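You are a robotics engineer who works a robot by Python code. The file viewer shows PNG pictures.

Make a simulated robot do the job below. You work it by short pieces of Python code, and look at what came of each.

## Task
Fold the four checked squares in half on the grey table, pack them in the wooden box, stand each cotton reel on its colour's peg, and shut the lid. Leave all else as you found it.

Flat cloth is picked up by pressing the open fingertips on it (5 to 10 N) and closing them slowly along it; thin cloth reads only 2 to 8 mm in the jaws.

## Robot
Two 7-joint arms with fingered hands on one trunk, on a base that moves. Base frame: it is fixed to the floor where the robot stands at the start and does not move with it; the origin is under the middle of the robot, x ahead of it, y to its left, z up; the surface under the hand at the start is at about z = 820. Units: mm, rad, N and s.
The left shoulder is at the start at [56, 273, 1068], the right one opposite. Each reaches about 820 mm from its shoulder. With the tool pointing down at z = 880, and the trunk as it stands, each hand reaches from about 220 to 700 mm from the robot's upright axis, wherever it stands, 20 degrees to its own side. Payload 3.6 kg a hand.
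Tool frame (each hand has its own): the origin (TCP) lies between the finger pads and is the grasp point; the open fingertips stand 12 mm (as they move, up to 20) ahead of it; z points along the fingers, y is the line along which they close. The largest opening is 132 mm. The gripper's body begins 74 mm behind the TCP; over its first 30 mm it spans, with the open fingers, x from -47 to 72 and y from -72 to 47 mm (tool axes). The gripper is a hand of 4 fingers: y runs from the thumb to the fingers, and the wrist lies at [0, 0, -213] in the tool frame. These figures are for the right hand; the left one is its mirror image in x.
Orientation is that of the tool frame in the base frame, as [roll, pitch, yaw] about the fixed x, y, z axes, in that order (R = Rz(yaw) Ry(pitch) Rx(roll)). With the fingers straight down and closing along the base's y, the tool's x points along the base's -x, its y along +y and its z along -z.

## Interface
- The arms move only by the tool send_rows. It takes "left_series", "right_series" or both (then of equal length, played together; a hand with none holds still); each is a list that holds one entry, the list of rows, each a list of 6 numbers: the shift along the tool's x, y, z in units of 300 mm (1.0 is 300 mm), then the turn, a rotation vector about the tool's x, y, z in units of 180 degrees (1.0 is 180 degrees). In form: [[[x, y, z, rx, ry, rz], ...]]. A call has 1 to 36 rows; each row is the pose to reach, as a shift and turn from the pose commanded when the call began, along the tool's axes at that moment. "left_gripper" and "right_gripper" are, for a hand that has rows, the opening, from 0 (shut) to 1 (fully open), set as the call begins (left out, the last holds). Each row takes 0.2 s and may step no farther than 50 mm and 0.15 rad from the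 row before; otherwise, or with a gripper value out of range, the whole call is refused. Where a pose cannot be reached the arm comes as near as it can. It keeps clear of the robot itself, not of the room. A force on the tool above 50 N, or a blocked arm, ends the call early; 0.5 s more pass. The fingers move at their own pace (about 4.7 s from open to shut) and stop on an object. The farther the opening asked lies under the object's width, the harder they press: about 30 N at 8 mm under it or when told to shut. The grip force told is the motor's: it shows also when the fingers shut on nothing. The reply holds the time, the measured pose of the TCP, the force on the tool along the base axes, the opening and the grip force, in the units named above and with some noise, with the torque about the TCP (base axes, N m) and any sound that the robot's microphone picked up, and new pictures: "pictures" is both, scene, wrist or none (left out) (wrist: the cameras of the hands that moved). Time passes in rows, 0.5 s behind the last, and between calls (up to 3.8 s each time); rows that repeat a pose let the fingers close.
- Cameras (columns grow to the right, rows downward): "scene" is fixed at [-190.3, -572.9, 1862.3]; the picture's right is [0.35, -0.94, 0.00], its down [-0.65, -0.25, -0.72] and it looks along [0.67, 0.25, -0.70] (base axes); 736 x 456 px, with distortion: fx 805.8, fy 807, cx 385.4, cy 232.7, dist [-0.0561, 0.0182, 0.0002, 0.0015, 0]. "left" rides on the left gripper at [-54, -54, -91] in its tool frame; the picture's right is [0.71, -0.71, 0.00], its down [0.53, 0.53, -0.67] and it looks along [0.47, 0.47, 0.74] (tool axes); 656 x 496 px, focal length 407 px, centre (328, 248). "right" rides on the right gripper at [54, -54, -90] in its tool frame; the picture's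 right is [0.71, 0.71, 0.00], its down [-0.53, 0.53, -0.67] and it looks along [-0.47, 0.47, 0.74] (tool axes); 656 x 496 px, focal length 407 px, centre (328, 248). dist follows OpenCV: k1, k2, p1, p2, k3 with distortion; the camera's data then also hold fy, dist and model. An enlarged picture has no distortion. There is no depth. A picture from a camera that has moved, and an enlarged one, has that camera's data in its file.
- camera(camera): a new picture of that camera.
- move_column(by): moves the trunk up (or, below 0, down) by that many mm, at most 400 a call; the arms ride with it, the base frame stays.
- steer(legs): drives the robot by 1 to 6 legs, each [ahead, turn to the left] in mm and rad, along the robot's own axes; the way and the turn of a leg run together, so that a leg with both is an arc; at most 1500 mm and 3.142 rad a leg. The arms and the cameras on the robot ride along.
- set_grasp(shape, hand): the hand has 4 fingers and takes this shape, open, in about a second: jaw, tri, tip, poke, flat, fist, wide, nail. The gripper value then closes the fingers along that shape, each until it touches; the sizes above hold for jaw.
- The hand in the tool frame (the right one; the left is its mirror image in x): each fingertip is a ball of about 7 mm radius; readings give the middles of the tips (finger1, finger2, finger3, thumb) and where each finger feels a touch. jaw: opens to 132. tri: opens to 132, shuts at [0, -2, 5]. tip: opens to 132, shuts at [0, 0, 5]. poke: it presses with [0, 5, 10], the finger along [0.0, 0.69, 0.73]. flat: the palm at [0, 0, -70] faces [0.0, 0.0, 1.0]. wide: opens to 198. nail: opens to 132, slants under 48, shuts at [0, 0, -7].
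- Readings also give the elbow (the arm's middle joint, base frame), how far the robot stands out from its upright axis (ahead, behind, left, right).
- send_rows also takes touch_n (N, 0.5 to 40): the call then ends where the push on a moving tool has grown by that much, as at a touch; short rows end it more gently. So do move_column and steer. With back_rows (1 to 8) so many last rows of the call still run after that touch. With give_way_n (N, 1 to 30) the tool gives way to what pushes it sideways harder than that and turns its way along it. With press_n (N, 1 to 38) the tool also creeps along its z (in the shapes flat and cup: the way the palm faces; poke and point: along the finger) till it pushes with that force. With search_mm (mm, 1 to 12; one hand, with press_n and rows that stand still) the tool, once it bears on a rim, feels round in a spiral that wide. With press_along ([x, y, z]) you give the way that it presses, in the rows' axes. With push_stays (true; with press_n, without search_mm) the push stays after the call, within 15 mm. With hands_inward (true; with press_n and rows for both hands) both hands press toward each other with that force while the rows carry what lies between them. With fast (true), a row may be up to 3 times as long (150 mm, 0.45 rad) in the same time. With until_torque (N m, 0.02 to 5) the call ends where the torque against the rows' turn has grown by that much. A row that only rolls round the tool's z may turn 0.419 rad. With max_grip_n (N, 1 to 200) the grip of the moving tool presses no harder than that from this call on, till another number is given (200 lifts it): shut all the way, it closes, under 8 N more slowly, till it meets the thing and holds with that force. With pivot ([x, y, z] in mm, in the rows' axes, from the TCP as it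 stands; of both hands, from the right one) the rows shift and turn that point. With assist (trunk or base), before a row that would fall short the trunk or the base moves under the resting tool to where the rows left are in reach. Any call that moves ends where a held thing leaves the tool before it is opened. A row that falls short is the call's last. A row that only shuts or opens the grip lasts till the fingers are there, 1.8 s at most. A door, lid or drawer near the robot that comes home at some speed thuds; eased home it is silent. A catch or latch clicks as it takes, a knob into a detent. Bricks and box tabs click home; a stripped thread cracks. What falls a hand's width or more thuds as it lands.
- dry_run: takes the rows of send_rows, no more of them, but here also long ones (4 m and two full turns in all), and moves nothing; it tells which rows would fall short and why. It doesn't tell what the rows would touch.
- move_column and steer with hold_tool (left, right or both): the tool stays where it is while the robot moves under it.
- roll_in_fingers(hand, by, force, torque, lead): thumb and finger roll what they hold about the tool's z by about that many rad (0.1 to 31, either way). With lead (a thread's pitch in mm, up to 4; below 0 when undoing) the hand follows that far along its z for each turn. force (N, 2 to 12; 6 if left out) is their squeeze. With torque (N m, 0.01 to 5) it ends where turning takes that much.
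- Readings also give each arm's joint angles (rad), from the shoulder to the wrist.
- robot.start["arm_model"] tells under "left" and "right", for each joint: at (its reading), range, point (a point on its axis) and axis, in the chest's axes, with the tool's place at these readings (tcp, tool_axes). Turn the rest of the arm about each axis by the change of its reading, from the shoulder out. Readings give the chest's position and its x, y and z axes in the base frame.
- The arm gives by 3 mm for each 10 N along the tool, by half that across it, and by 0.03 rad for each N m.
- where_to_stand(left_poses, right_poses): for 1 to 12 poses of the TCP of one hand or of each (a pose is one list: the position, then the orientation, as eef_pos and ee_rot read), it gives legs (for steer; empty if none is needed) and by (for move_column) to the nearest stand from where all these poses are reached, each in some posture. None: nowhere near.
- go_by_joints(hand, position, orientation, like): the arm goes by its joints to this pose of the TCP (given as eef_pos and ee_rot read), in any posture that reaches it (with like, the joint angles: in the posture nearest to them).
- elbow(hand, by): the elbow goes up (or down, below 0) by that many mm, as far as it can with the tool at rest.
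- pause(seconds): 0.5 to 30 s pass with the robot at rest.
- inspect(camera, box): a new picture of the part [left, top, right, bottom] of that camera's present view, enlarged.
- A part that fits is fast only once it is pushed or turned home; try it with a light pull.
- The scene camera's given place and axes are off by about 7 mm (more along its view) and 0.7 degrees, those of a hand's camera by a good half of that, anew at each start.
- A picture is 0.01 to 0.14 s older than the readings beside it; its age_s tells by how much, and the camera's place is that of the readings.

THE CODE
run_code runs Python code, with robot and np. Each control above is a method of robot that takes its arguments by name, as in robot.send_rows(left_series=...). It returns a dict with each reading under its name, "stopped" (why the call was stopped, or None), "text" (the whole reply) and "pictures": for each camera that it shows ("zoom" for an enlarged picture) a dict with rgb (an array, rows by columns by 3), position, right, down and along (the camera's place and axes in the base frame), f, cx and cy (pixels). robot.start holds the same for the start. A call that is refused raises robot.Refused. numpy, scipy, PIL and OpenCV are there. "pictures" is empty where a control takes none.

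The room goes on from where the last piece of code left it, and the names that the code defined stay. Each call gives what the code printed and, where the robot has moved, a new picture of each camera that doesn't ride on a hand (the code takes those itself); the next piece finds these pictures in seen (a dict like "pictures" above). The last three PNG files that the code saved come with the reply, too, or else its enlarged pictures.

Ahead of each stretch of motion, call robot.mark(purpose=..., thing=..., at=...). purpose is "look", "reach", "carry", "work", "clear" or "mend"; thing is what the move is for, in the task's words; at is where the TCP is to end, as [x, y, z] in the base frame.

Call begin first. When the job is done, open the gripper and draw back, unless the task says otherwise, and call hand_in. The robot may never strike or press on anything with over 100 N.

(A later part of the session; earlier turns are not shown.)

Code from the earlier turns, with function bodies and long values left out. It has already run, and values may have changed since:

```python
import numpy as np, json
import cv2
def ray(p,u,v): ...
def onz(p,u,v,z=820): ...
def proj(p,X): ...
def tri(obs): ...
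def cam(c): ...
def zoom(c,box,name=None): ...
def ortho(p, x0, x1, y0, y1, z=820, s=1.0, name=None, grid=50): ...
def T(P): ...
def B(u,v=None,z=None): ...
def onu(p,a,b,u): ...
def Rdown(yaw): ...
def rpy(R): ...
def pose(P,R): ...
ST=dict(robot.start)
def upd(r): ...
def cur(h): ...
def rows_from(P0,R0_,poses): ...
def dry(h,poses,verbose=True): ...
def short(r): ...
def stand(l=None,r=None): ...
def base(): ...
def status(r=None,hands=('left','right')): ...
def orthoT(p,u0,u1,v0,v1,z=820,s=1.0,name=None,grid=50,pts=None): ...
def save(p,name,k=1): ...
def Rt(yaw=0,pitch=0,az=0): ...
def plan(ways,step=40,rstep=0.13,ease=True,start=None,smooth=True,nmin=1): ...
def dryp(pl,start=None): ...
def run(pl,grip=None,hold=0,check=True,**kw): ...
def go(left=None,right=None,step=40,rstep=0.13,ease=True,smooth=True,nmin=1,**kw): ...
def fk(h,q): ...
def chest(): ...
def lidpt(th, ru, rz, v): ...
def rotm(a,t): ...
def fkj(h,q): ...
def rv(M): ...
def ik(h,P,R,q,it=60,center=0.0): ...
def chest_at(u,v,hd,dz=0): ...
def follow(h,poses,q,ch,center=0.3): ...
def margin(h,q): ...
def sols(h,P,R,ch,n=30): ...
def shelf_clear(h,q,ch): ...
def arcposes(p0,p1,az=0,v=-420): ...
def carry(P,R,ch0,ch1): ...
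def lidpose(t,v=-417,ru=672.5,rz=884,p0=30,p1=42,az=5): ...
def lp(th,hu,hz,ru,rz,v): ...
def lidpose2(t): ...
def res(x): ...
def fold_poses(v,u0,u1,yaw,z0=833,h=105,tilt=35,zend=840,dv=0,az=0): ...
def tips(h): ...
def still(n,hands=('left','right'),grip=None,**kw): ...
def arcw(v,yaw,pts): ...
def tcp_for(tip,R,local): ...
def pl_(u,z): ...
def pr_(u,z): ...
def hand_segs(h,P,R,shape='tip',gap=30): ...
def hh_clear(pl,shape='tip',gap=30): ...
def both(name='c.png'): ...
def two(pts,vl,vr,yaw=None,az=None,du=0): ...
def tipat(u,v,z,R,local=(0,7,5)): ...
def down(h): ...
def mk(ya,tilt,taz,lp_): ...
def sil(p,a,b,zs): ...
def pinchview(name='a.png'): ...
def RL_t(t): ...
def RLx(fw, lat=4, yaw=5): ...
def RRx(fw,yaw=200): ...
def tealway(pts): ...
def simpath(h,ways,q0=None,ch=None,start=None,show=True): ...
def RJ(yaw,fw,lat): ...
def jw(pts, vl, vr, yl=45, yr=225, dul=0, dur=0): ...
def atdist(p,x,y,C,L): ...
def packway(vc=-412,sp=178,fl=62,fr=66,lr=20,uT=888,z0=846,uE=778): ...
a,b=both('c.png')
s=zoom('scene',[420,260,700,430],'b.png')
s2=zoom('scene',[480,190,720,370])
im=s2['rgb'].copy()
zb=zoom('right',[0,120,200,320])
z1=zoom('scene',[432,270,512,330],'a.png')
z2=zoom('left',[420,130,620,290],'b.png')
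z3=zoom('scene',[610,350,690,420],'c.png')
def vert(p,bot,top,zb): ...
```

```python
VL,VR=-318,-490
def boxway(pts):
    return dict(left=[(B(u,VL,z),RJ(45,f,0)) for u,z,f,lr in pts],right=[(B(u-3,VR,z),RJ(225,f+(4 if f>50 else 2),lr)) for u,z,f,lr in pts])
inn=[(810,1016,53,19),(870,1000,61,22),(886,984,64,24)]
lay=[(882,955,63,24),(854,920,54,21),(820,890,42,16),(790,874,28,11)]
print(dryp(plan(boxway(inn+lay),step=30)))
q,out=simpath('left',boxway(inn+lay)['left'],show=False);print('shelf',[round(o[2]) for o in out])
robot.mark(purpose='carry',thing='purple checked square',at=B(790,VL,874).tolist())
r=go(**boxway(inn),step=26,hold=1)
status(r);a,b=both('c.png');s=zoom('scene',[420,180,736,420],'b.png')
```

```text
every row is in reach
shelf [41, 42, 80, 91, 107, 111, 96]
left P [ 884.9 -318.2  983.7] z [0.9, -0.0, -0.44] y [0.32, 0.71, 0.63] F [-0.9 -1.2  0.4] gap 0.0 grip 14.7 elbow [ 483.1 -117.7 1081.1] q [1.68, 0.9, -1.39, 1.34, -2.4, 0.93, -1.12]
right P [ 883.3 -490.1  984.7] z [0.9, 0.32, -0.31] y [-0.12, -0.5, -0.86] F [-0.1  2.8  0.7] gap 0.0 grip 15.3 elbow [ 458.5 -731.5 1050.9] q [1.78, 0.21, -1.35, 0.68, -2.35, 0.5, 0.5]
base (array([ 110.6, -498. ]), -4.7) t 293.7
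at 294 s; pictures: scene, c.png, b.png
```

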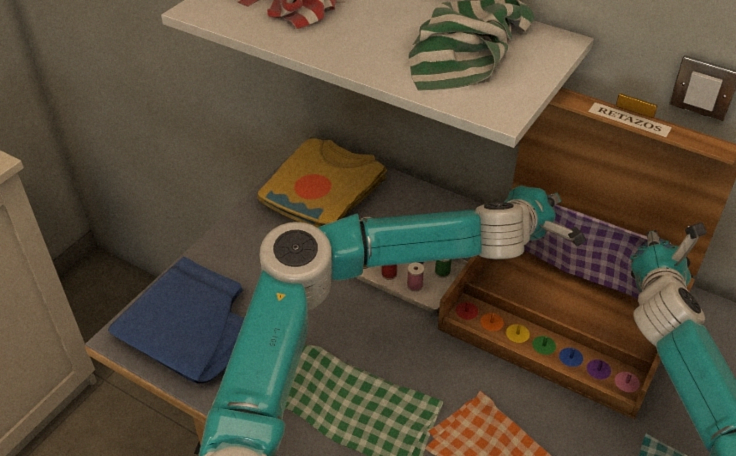

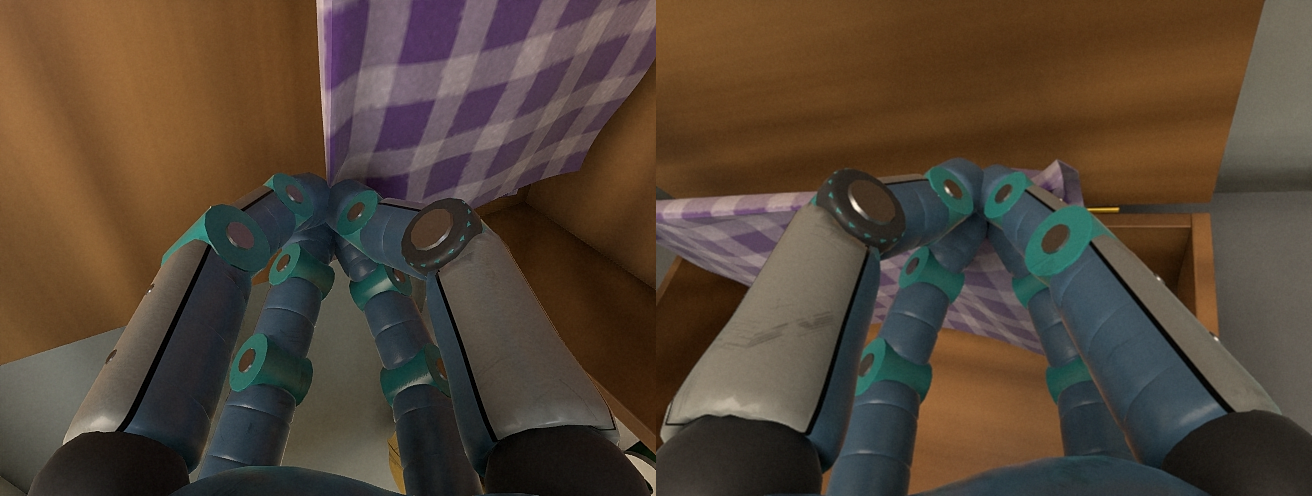

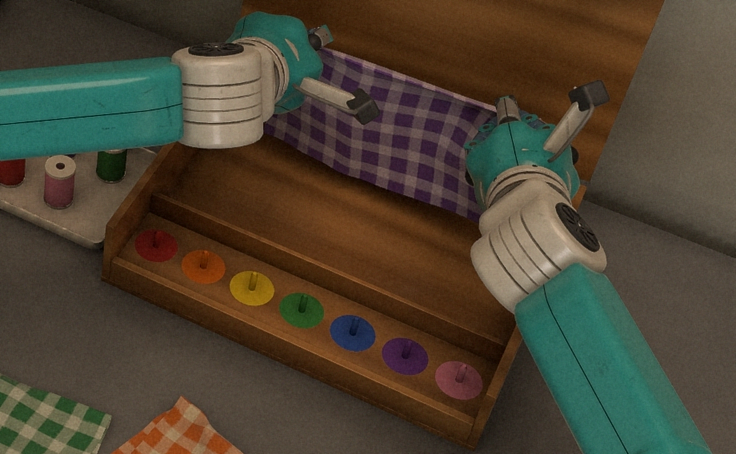

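```python
VL,VR=-319,-487
r=go(**boxway(lay),step=18,rstep=0.1,hold=1)
status(r);a,b=both('c.png');s=zoom('scene',[420,180,736,420],'b.png')
```

```text
left P [ 790.6 -319.7  873.2] z [0.47, -0.0, -0.88] y [0.62, 0.71, 0.33] F [-0.3  0.8  0.2] gap 0.0 grip 14.9 elbow [ 483.9 -115.5 1074.9] q [1.65, 0.9, -1.4, 1.36, -1.81, 1.21, -1.38]
right P [ 788.3 -489.6  875.5] z [0.5, 0.19, -0.85] y [-0.57, -0.66, -0.48] F [5.1 1.6 6.4] gap 0.0 grip 14.6 elbow [ 454.7 -710.6 1047.9] q [1.78, 0.14, -1.28, 0.65, -1.78, 1.09, 0.04]
base (array([ 110.6, -498. ]), -4.7) t 300.8
  > right_touch: [-, [-3.2, 35.4, -14.5], -, -]
at 301 s; pictures: scene, c.png, b.png
```

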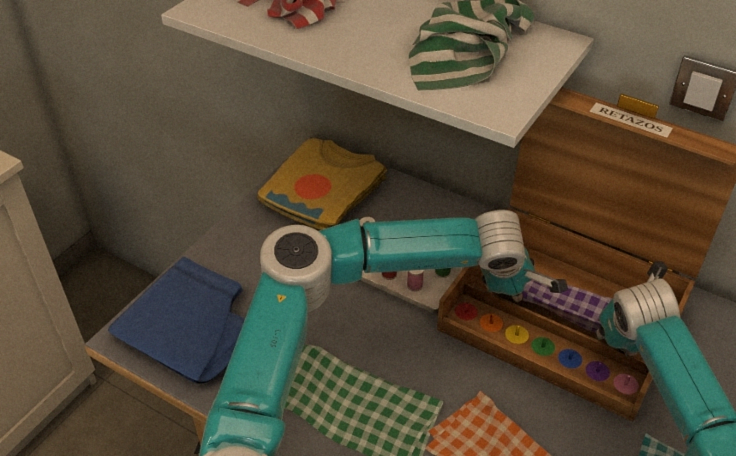

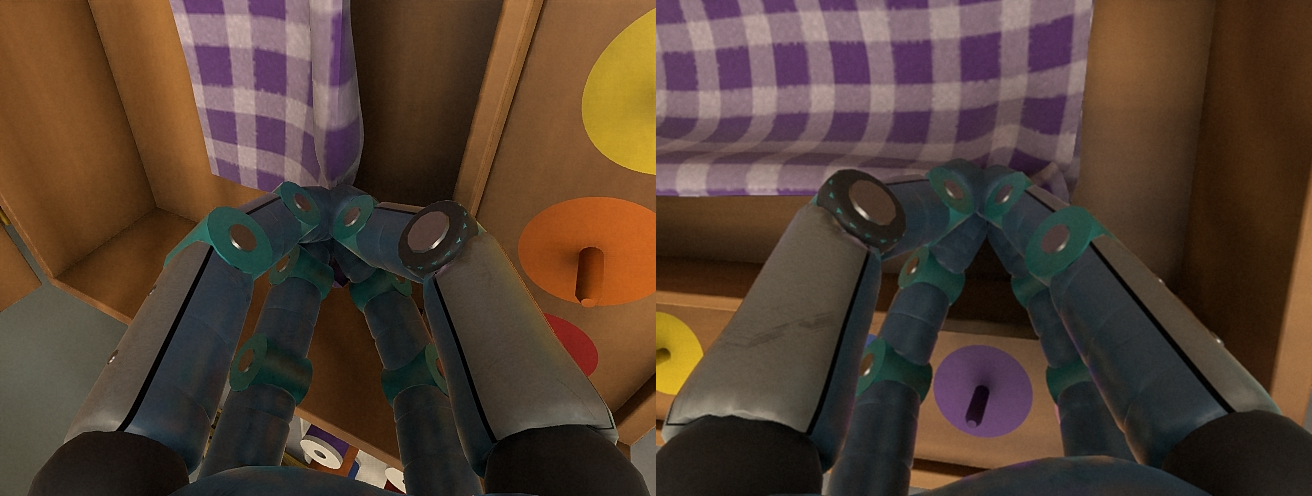

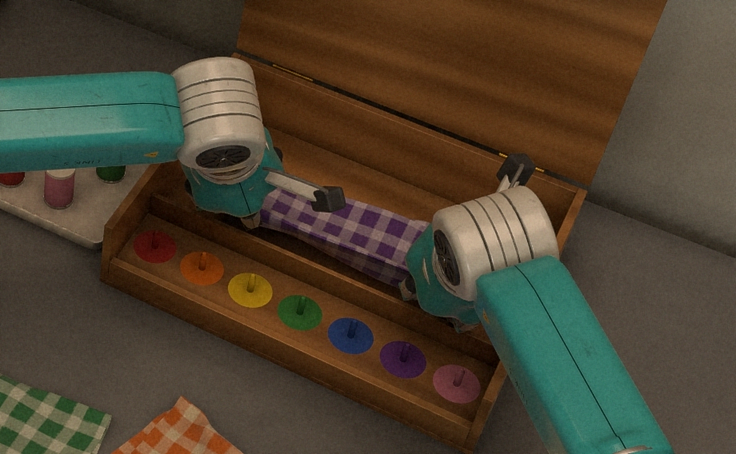

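```python
P,R=cur('right');print('touch told',T(P+R@np.array([-3.2,35.4,-14.5])))
robot.mark(purpose='clear',thing='purple checked square',at=B(770,VL,940).tolist())
r=go(left=[(B(790,VL,879),RJ(45,24,0)),(B(786,VL,884),RJ(45,21,0))],right=[(B(789,VR,887),RJ(225,26,10)),(B(785,VR,893),RJ(225,23,10))],nmin=5,ease=False,grip=30)
status(r)
r=go(left=[(B(776,VL,905),RJ(45,20,0)),(B(750,VL-15,950),RJ(45,20,0))],right=[(B(774,VR,912),RJ(225,22,10)),(B(748,VR-12,950),RJ(225,22,10))],step=22,grip=48)
status(r);a,b=both('c.png');s=zoom('scene',[420,180,736,420],'b.png')
```

```text
touch told [ 758.8 -513.5  869.9]
Traceback (most recent call last):
  File "code132", line 3, in <module>
    r=go(left=[(B(790,VL,879),RJ(45,24,0)),(B(786,VL,884),RJ(45,21,0))],right=[(B(789,VR,887),RJ(225,26,10)),(B(785,VR,893),RJ(225,23,10))],nmin=5,ease=False,grip=30)
  File "code10", line 49, in go
    return run(plan(ways,step,rstep,ease,None,smooth,nmin),**kw)
  File "code10", line 34, in run
    if 'fall short' in t: raise RuntimeError('dry run: '+t)
                          ^^^^^^^^^^^^^^^^^^^^^^^^^^^^^^^^^
RuntimeError: dry run: right hand would fall short: row 3, 4, 5 (row 3: the arm is stretched; short by 3.0 mm and 0.017 rad; no clear posture reaches the last pose from here; it does with the base 100.0 mm ahead and 0.0 to the left; it does with the tool turned by [0.279, -0.436, 0.087] rad about the base axes; with assist the robot looks for a place from which the rows are in reach)
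at 301 s; pictures: scene
```

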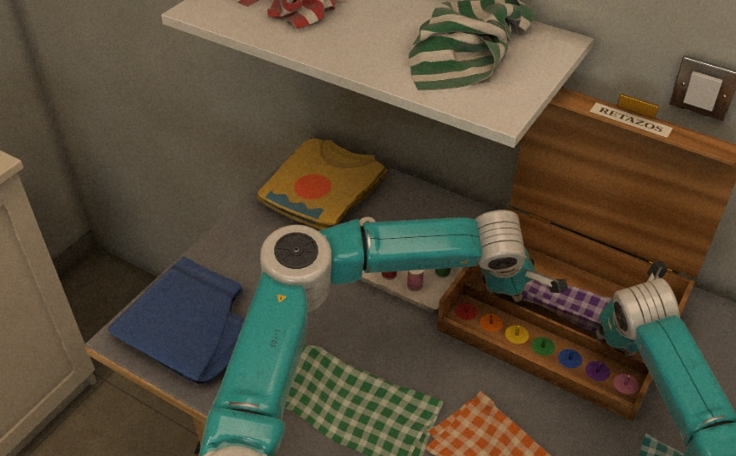

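```python
r=go(left=[(B(790,VL,879),RJ(45,27,0)),(B(786,VL,884),RJ(45,26,0))],right=[(B(789,VR,887),RJ(225,30,12)),(B(785,VR,892),RJ(225,30,12))],nmin=5,ease=False,grip=30)
status(r)
r=go(left=[(B(776,VL,905),RJ(45,24,0)),(B(750,VL-15,950),RJ(45,22,0))],right=[(B(774,VR,912),RJ(225,28,12)),(B(748,VR-12,950),RJ(225,26,12))],step=22,grip=48)
status(r);a,b=both('c.png');s=zoom('scene',[420,180,736,420],'b.png')
```

```text
left P [ 786.1 -319.6  885.3] z [0.44, -0.0, -0.9] y [0.64, 0.7, 0.31] F [-0.3  1.4 -0.1] gap 31.9 grip 0.1 elbow [ 483.1 -117.7 1080.9] q [1.67, 0.9, -1.39, 1.35, -1.76, 1.26, -1.42]
right P [ 784.3 -486.6  890. ] z [0.49, 0.19, -0.85] y [-0.58, -0.66, -0.48] F [0.6 0.3 2. ] gap 32.7 grip 0.0 elbow [ 455.  -711.5 1056. ] q [1.8, 0.15, -1.27, 0.66, -1.77, 1.11, 0.06]
base (array([ 110.6, -498. ]), -4.7) t 306.9
  > right_touch: [-, [-1.8, 41.9, -1.3], -, -]
left P [ 750.5 -334.1  949.4] z [0.37, 0.01, -0.93] y [0.66, 0.7, 0.27] F [0.2 0.5 0.3] gap 49.0 grip 0.0 elbow [ 476.9 -120.9 1115. ] q [1.79, 0.92, -1.34, 1.39, -1.64, 1.44, -1.42]
right P [ 748.3 -499.5  948.8] z [0.44, 0.21, -0.88] y [-0.61, -0.65, -0.46] F [ 0.5 -0.1  0.5] gap 47.9 grip 0.1 elbow [ 457.  -749.9 1092. ] q [1.86, 0.3, -1.22, 0.9, -1.7, 1.27, 0.15]
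base (array([ 110.6, -498. ]), -4.7) t 308.4
at 308 s; pictures: scene, c.png, b.png
```

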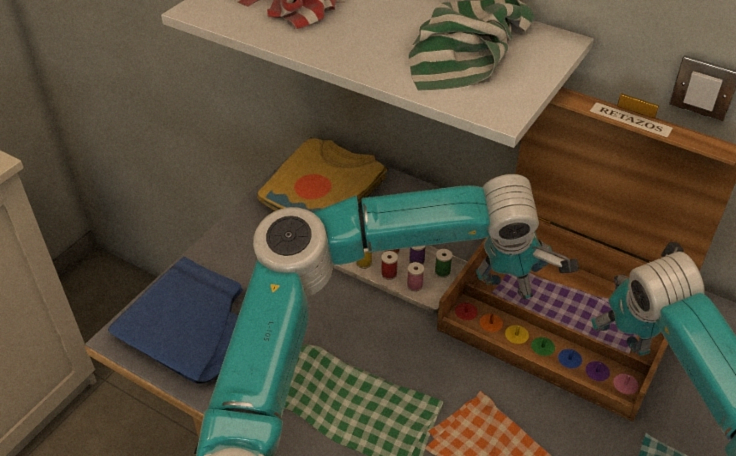

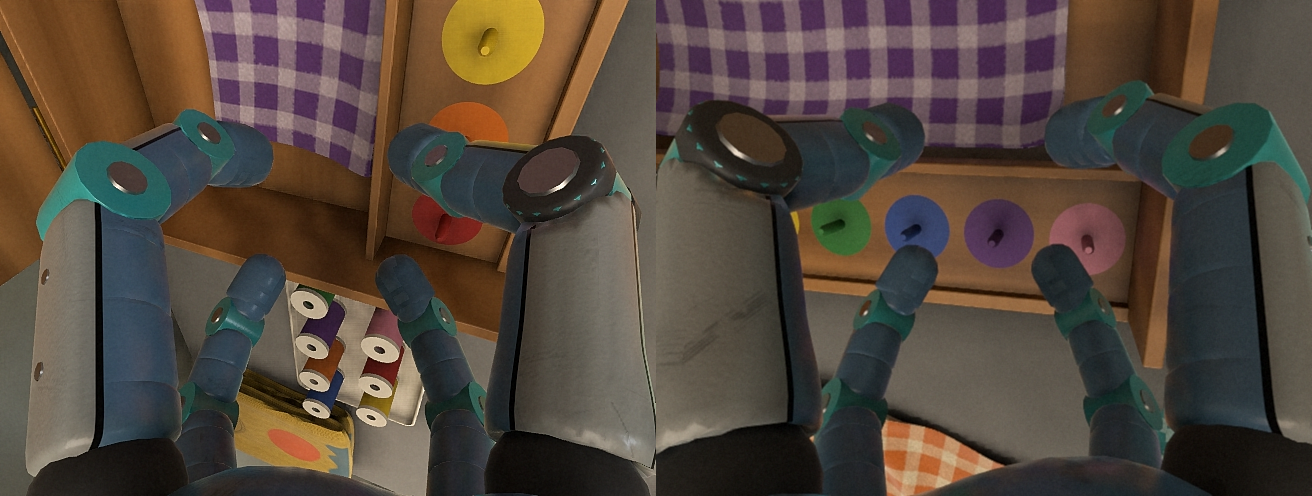

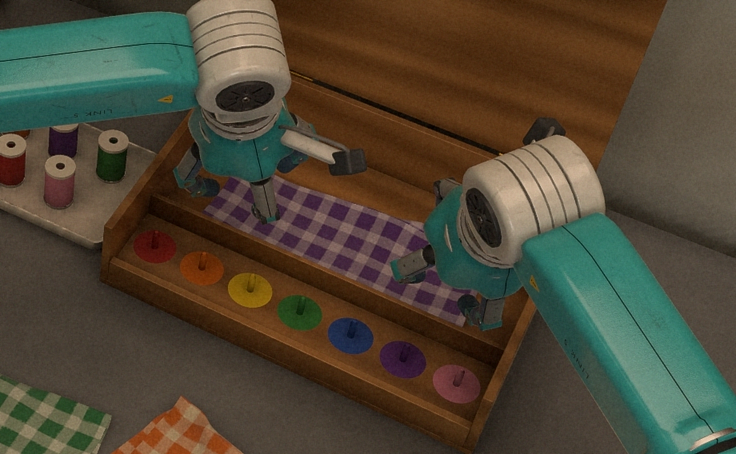

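```python
im=np.hstack([orthoT(a,680,950,-420,-220,834,2.6,grid=20),orthoT(b,680,950,-600,-380,834,2.6,grid=20)]);save(im,'a.png')
save(zoom('left',[170,0,430,200]),'b.png',1.3)
save(orthoT(s,660,960,-600,-220,834,2.2,grid=20),'c.png')
```

```text
at 308 s; pictures: a.png, b.png, c.png
```

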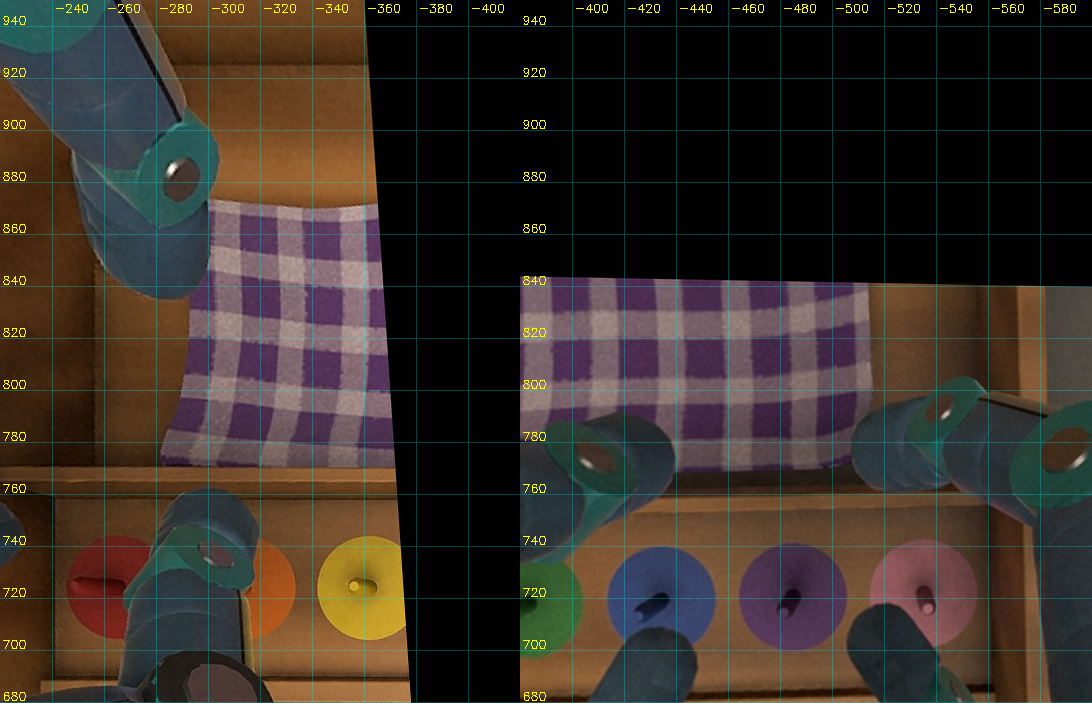

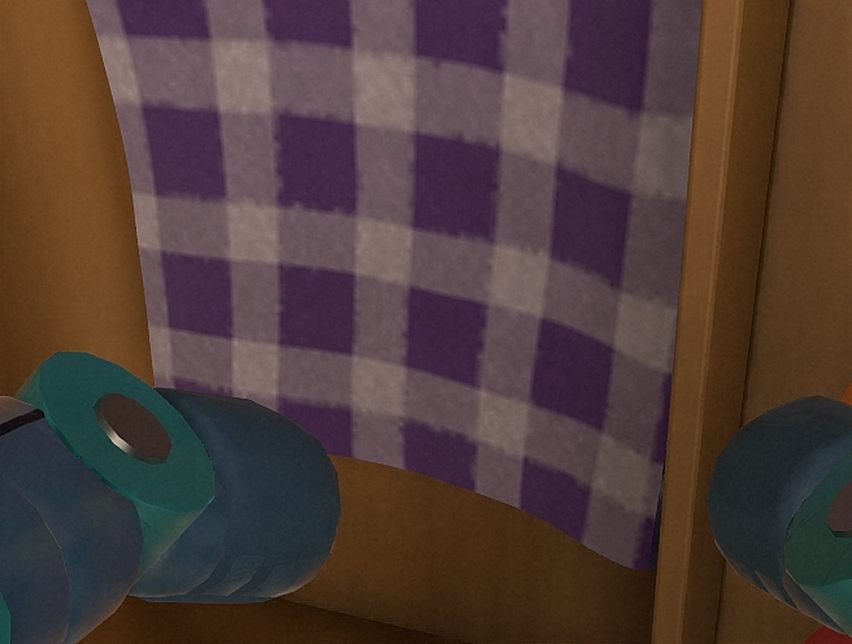

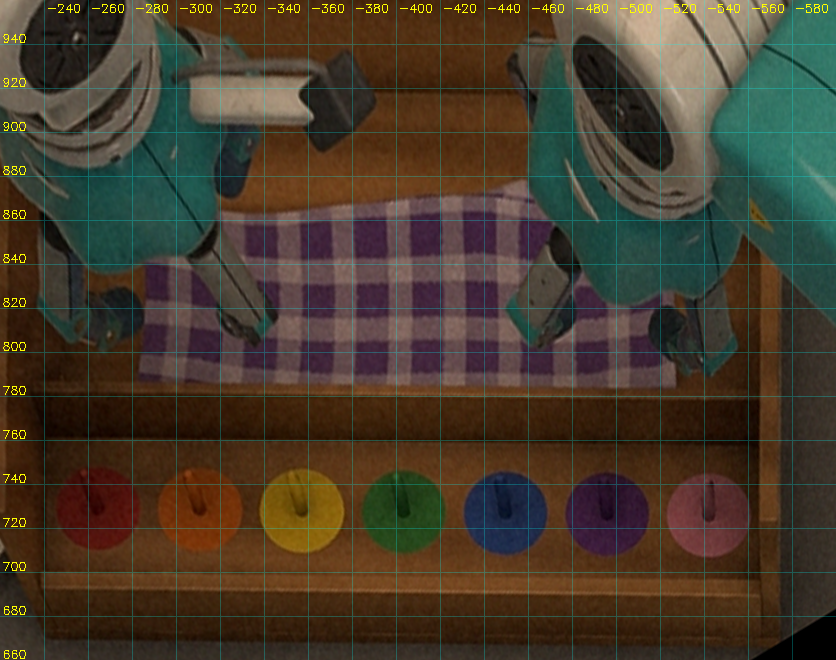

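```python
robot.mark(purpose='reach',thing='teal checked square',at=B(568,-645,885).tolist())
RLp=Rt(45,6,-90);RRp=Rt(225,5,90)
pl=plan(dict(left=[(B(670,-440,960),RJ(45,14,-2)),(B(590,-595,930),RJ(45,4,-5)),(B(568,-642,885),RLp)],right=[(B(668,-612,960),RJ(225,16,8)),(B(588,-762,930),RJ(225,4,6)),(B(568,-804,885),RRp)]),step=38)
print(hh_clear(pl,'jaw',48))
r=run(pl,grip=46,hold=1);status(r);a,b=both('c.png')
im=np.hstack([orthoT(a,500,720,-760,-560,835,3,grid=20),orthoT(b,500,720,-880,-680,835,3,grid=20)]);save(im,'a.png')
zoom('scene',[420,180,736,420],'b.png');
```

```text
15.6
left P [ 569.2 -642.3  886.6] z [0.0, -0.1, -0.99] y [0.7, 0.71, -0.07] F [-0.2  0.2 -0.1] gap 44.5 grip 0.1 elbow [ 482.9 -343.5 1087.1] q [1.89, 0.2, -1.3, 1.1, -1.38, 1.5, -0.98]
right P [ 568.  -804.7  887.1] z [0.0, 0.08, -1.0] y [-0.7, -0.71, -0.06] F [ 0.6 -0.1  0.4] gap 46.4 grip 0.1 elbow [  352.9 -1014.9  1077.1] q [1.53, 1.2, -1.17, 1.77, -1.35, 1.58, 0.05]
base (array([ 110.6, -498. ]), -4.7) t 311.4
at 311 s; pictures: scene, c.png, a.png, b.png
```

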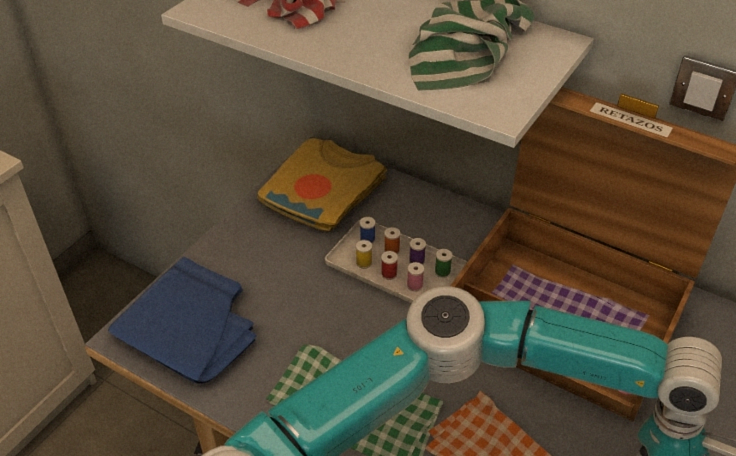

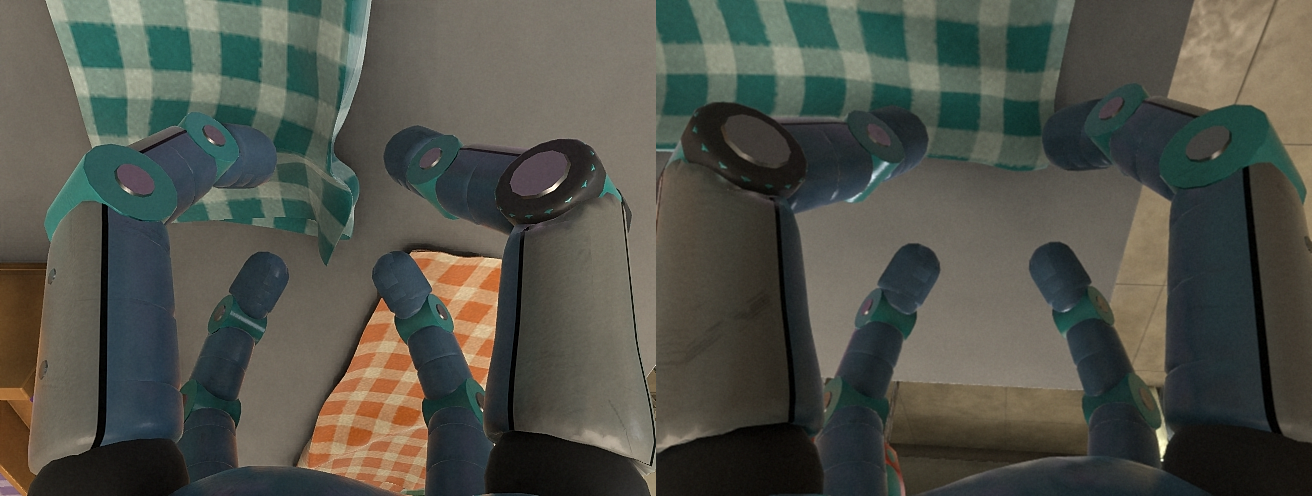

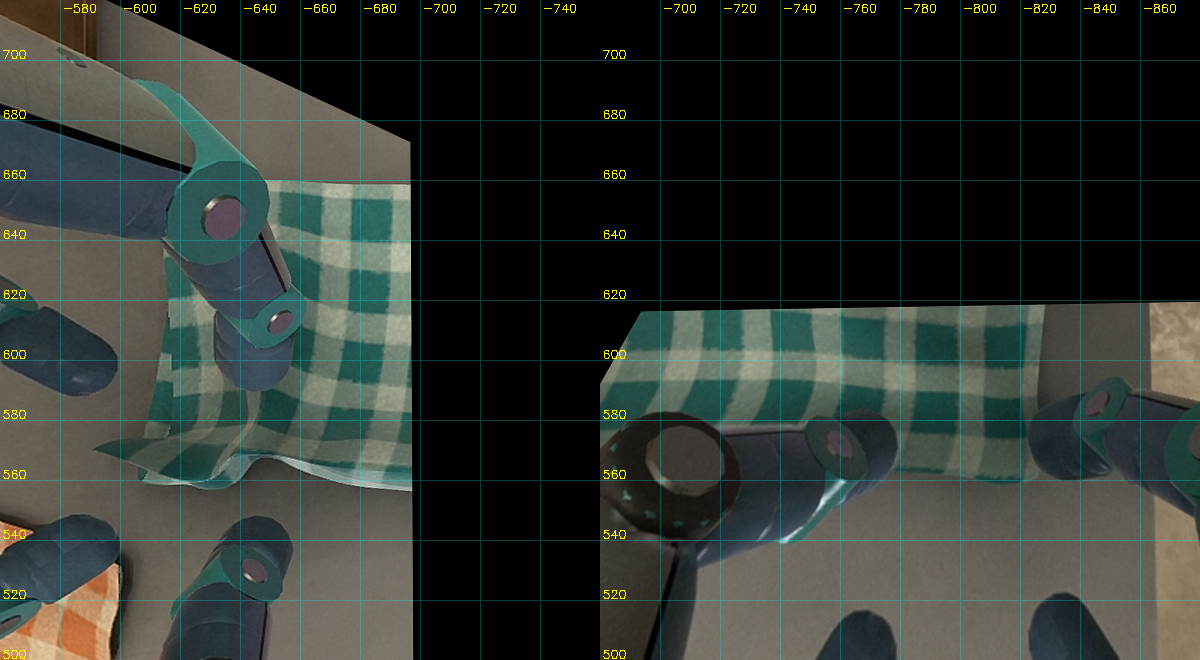

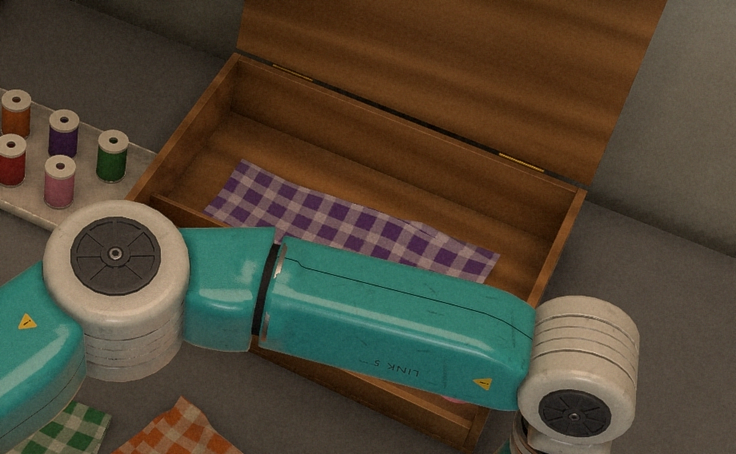

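```python
robot.mark(purpose='reach',thing='teal checked square',at=B(569,-637,845).tolist())
r=go(left=[(B(569,-637,860),RLp),(B(569,-637,844),RLp)],right=[(B(571,-799,858),RRp),(B(571,-799,835),RRp)],step=14)
both('b.png')
r=go(left=[(B(569,-637,844),RLp)],right=[(B(571,-799,834),RRp)],nmin=3,grip=0,hold=7,max_grip_n=15)
status(r);print(ST['left_fingertips'],ST['right_fingertips']);pinchview();both('c.png')
```

```text
left P [ 569.  -637.2  844.4] z [-0.0, -0.1, -0.99] y [0.71, 0.7, -0.07] F [-0.3 -0.3  1.2] gap 0.0 grip 14.8 elbow [ 488.9 -337.4 1063.8] q [1.82, 0.2, -1.34, 1.14, -1.42, 1.43, -0.97]
right P [ 571.1 -798.7  836.8] z [-0.0, 0.09, -1.0] y [-0.71, -0.7, -0.06] F [-0.8  0.5  7.8] gap 0.0 grip 14.4 elbow [  357.9 -1014.   1057.1] q [1.46, 1.17, -1.23, 1.78, -1.42, 1.47, 0.06]
base (array([ 110.6, -498. ]), -4.7) t 315.4
[[-9.5, -0.3, 6.7], [-0.2, 7.4, 7.8], [8.5, 0.1, 8.6], [0.0, -5.6, 7.5]] [[9.5, -0.2, 6.7], [0.2, 8.4, 6.7], [-6.5, -0.2, 8.0], [0.4, -9.3, 6.8]]
at 316 s; pictures: scene, b.png, a.png, c.png
```

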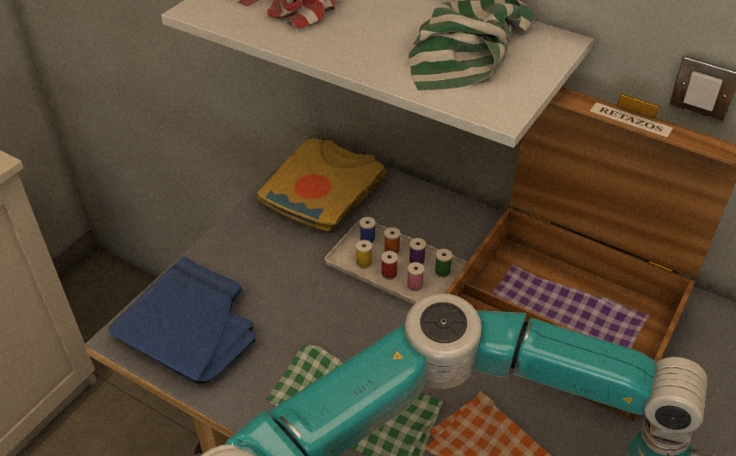

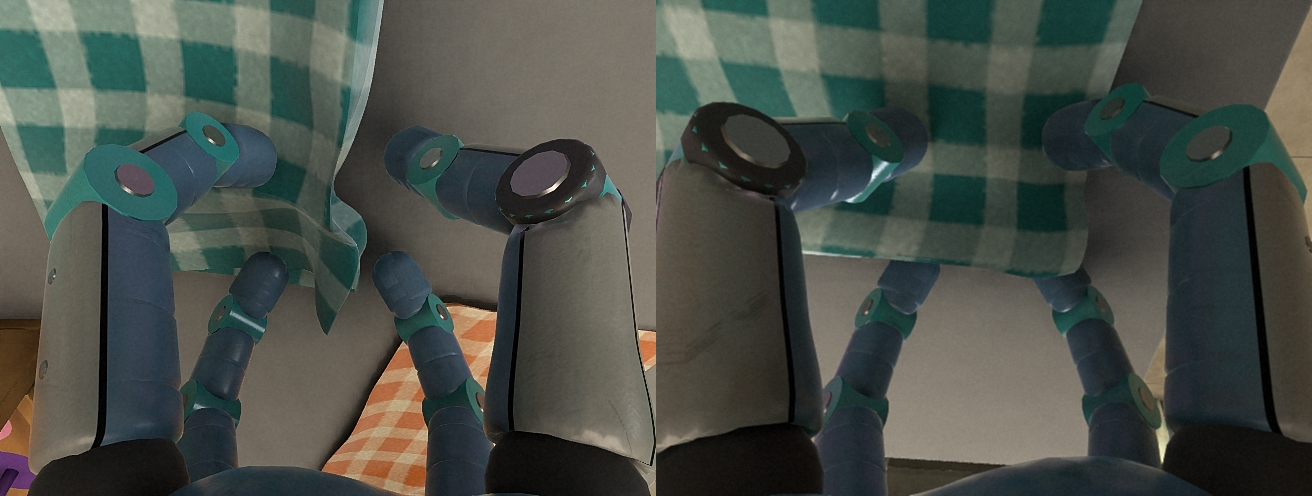

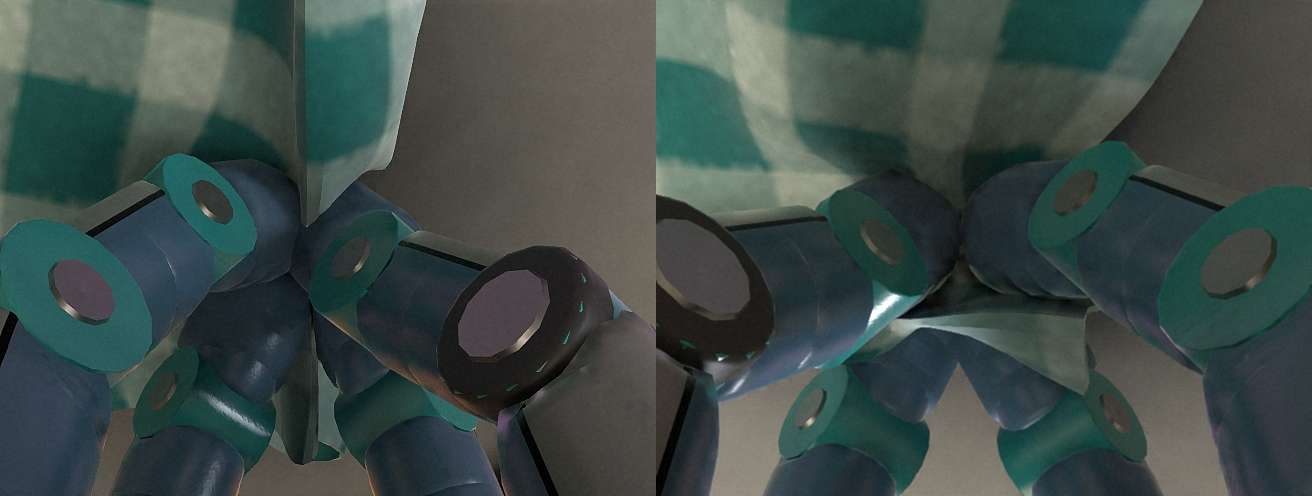

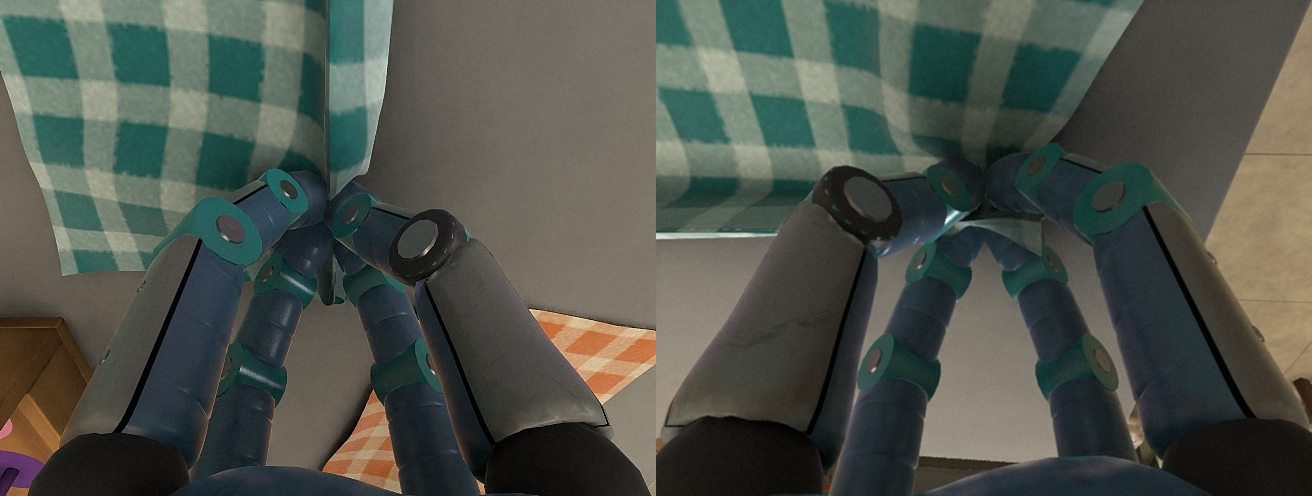

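```python
VL,VR=-323,-484
robot.mark(purpose='carry',thing='teal checked square',at=B(730,VL,1020).tolist())
lL=[(B(574,-634,905),RJ(45,2,-6)),(B(580,-605,980),RJ(45,10,-6)),(B(595,-510,1015),RJ(45,18,-3)),(B(640,-385,1020),RJ(45,26,0)),(B(730,VL,1020),RJ(45,38,0))]
lR=[(B(574,-796,903),RJ(225,2,5)),(B(579,-767,982),RJ(225,10,5)),(B(593,-672,1018),RJ(225,18,7)),(B(638,-546,1024),RJ(225,27,10)),(B(727,VR,1026),RJ(225,40,16))]
pl=plan(dict(left=lL,right=lR),step=32);print(hh_clear(pl,'jaw',0))
r=run(pl,hold=1);status(r);a,b=both('c.png');s=zoom('scene',[420,180,736,420],'b.png')
```

```text
12.4
left P [ 729.6 -321.3 1018.5] z [0.61, 0.0, -0.79] y [0.55, 0.71, 0.43] F [-0.6 -0.3  0.7] gap 0.0 grip 15.4 elbow [ 446.5  -78.5 1143.9] q [1.86, 1.1, -1.31, 1.7, -1.8, 1.39, -1.22]
right P [ 727.2 -483.3 1021. ] z [0.63, 0.25, -0.74] y [-0.48, -0.62, -0.62] F [0.3 1.9 0.5] gap 0.0 grip 14.6 elbow [ 449.8 -783.9 1123.9] q [1.93, 0.44, -1.21, 1.23, -1.86, 1.21, 0.42]
base (array([ 110.6, -498. ]), -4.7) t 319.7
at 320 s; pictures: scene, c.png, b.png
```

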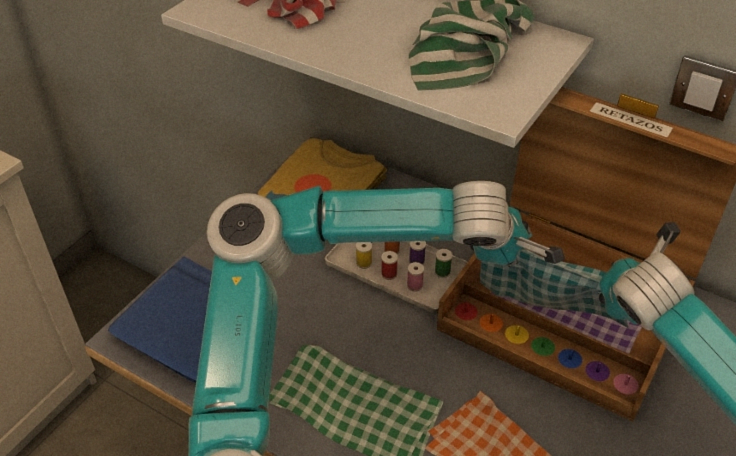

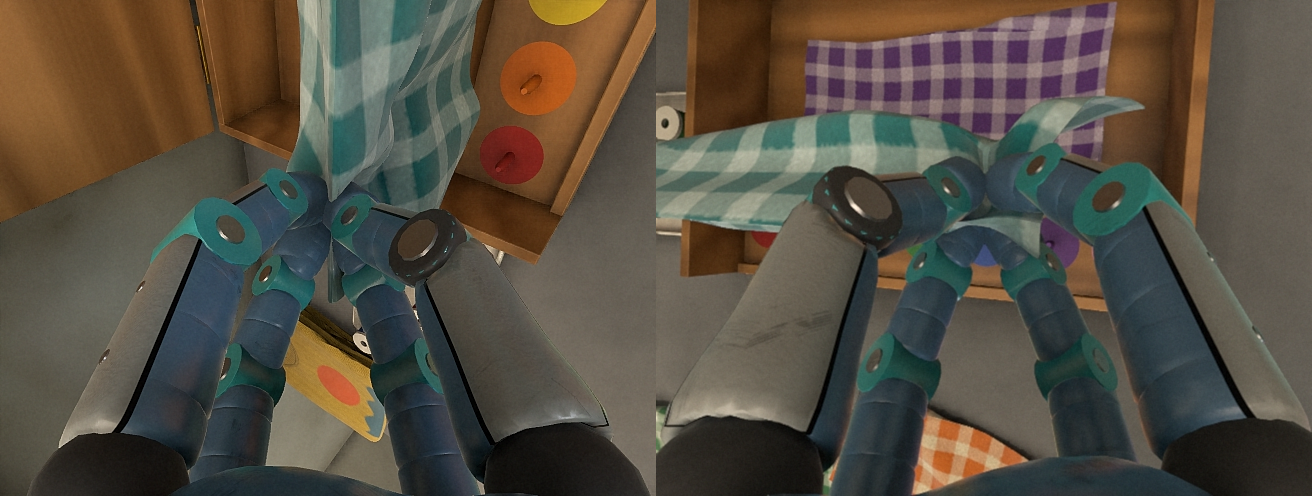

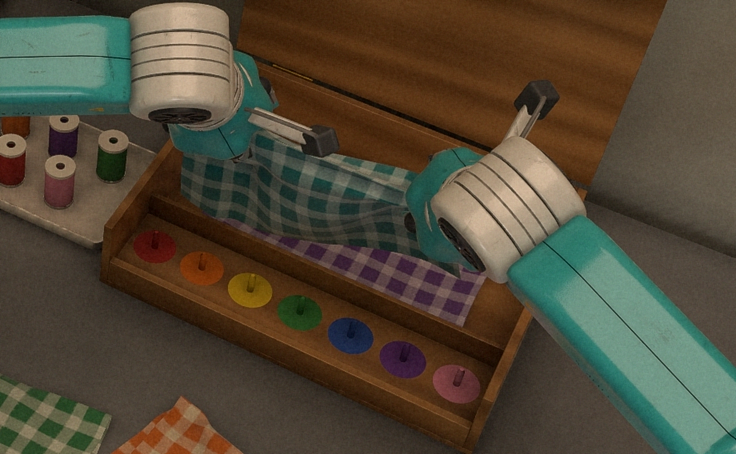

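```python
VL,VR=-325,-484
def boxway(pts,dur=-3,dzr=6):
    return dict(left=[(B(u,VL,z),RJ(45,f,0)) for u,z,f,lr in pts],right=[(B(u+dur,VR,z+dzr),RJ(225,f+(4 if f>50 else 3),lr)) for u,z,f,lr in pts])
inn=[(810,1012,50,19),(862,998,57,22),(880,982,60,24)]
robot.mark(purpose='carry',thing='teal checked square',at=B(796,VL,882).tolist())
w=boxway(inn,dur=-10);q,out=simpath('left',w['left'],show=False);print('shelf',[round(o[2]) for o in out])
r=go(**w,step=26,hold=1)
status(r);a,b=both('c.png');s=zoom('scene',[420,180,736,420],'b.png')
```

```text
shelf [33, 34, 69]
left P [ 879.8 -326.2  981.7] z [0.87, -0.01, -0.5] y [0.36, 0.71, 0.61] F [-0.4  0.1  0.8] gap 0.0 grip 15.1 elbow [ 485.7 -124.6 1087. ] q [1.7, 0.88, -1.39, 1.32, -2.31, 0.96, -1.18]
right P [ 871.1 -483.9  988.9] z [0.87, 0.33, -0.37] y [-0.17, -0.5, -0.85] F [0.5 1.9 0.5] gap 0.0 grip 14.8 elbow [ 459.2 -735.1 1056.2] q [1.78, 0.22, -1.29, 0.73, -2.26, 0.58, 0.41]
base (array([ 110.6, -498. ]), -4.7) t 322.3
at 323 s; pictures: scene, c.png, b.png
```

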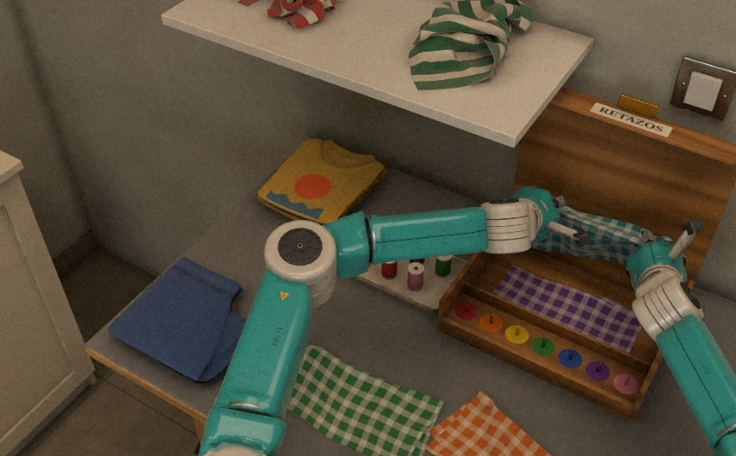

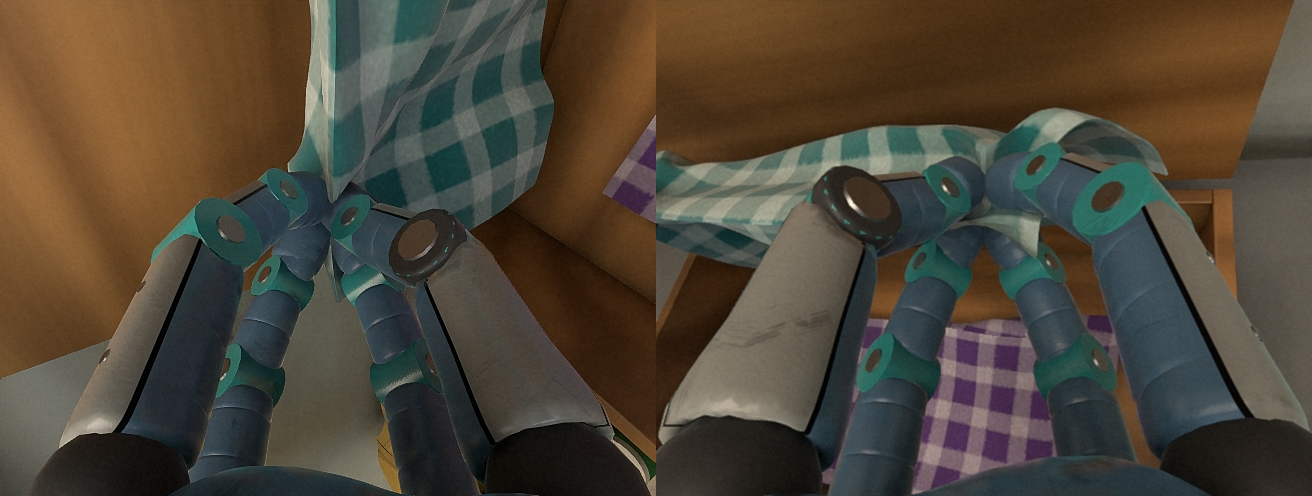

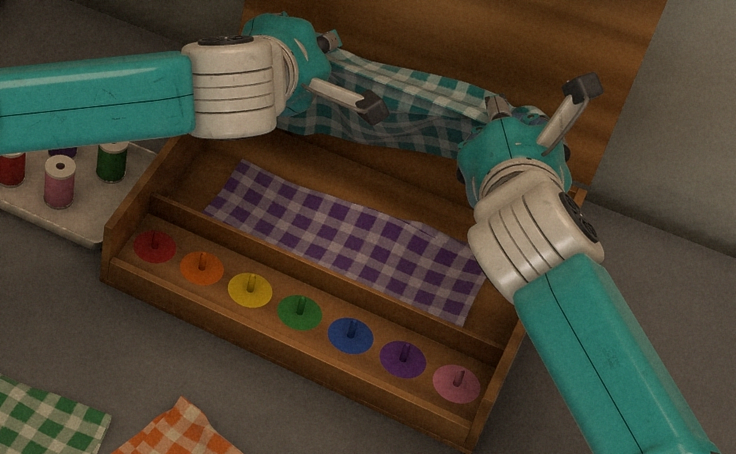

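```python
lay=[(860,962,55,22),(840,928,48,19),(816,897,39,16),(796,882,31,14)]
pl=plan(boxway(lay,dur=-1,dzr=7),step=18,rstep=0.1)
r=run(pl,hold=1)
status(r);a,b=both('c.png');s=zoom('scene',[420,180,736,420],'b.png')
```

```text
left P [ 795.8 -325.1  881.9] z [0.52, 0.0, -0.86] y [0.6, 0.71, 0.37] F [-0.3  0.4  0.3] gap 0.0 grip 15.0 elbow [ 483.8 -116.6 1074.1] q [1.65, 0.9, -1.38, 1.38, -1.87, 1.21, -1.35]
right P [ 794.8 -484.2  888.4] z [0.56, 0.23, -0.8] y [-0.53, -0.64, -0.55] F [0.4 1.2 0.5] gap 0.0 grip 15.2 elbow [ 458.1 -724.2 1048.1] q [1.76, 0.18, -1.25, 0.74, -1.86, 1.03, 0.12]
base (array([ 110.6, -498. ]), -4.7) t 325.3
at 325 s; pictures: scene, c.png, b.png
```

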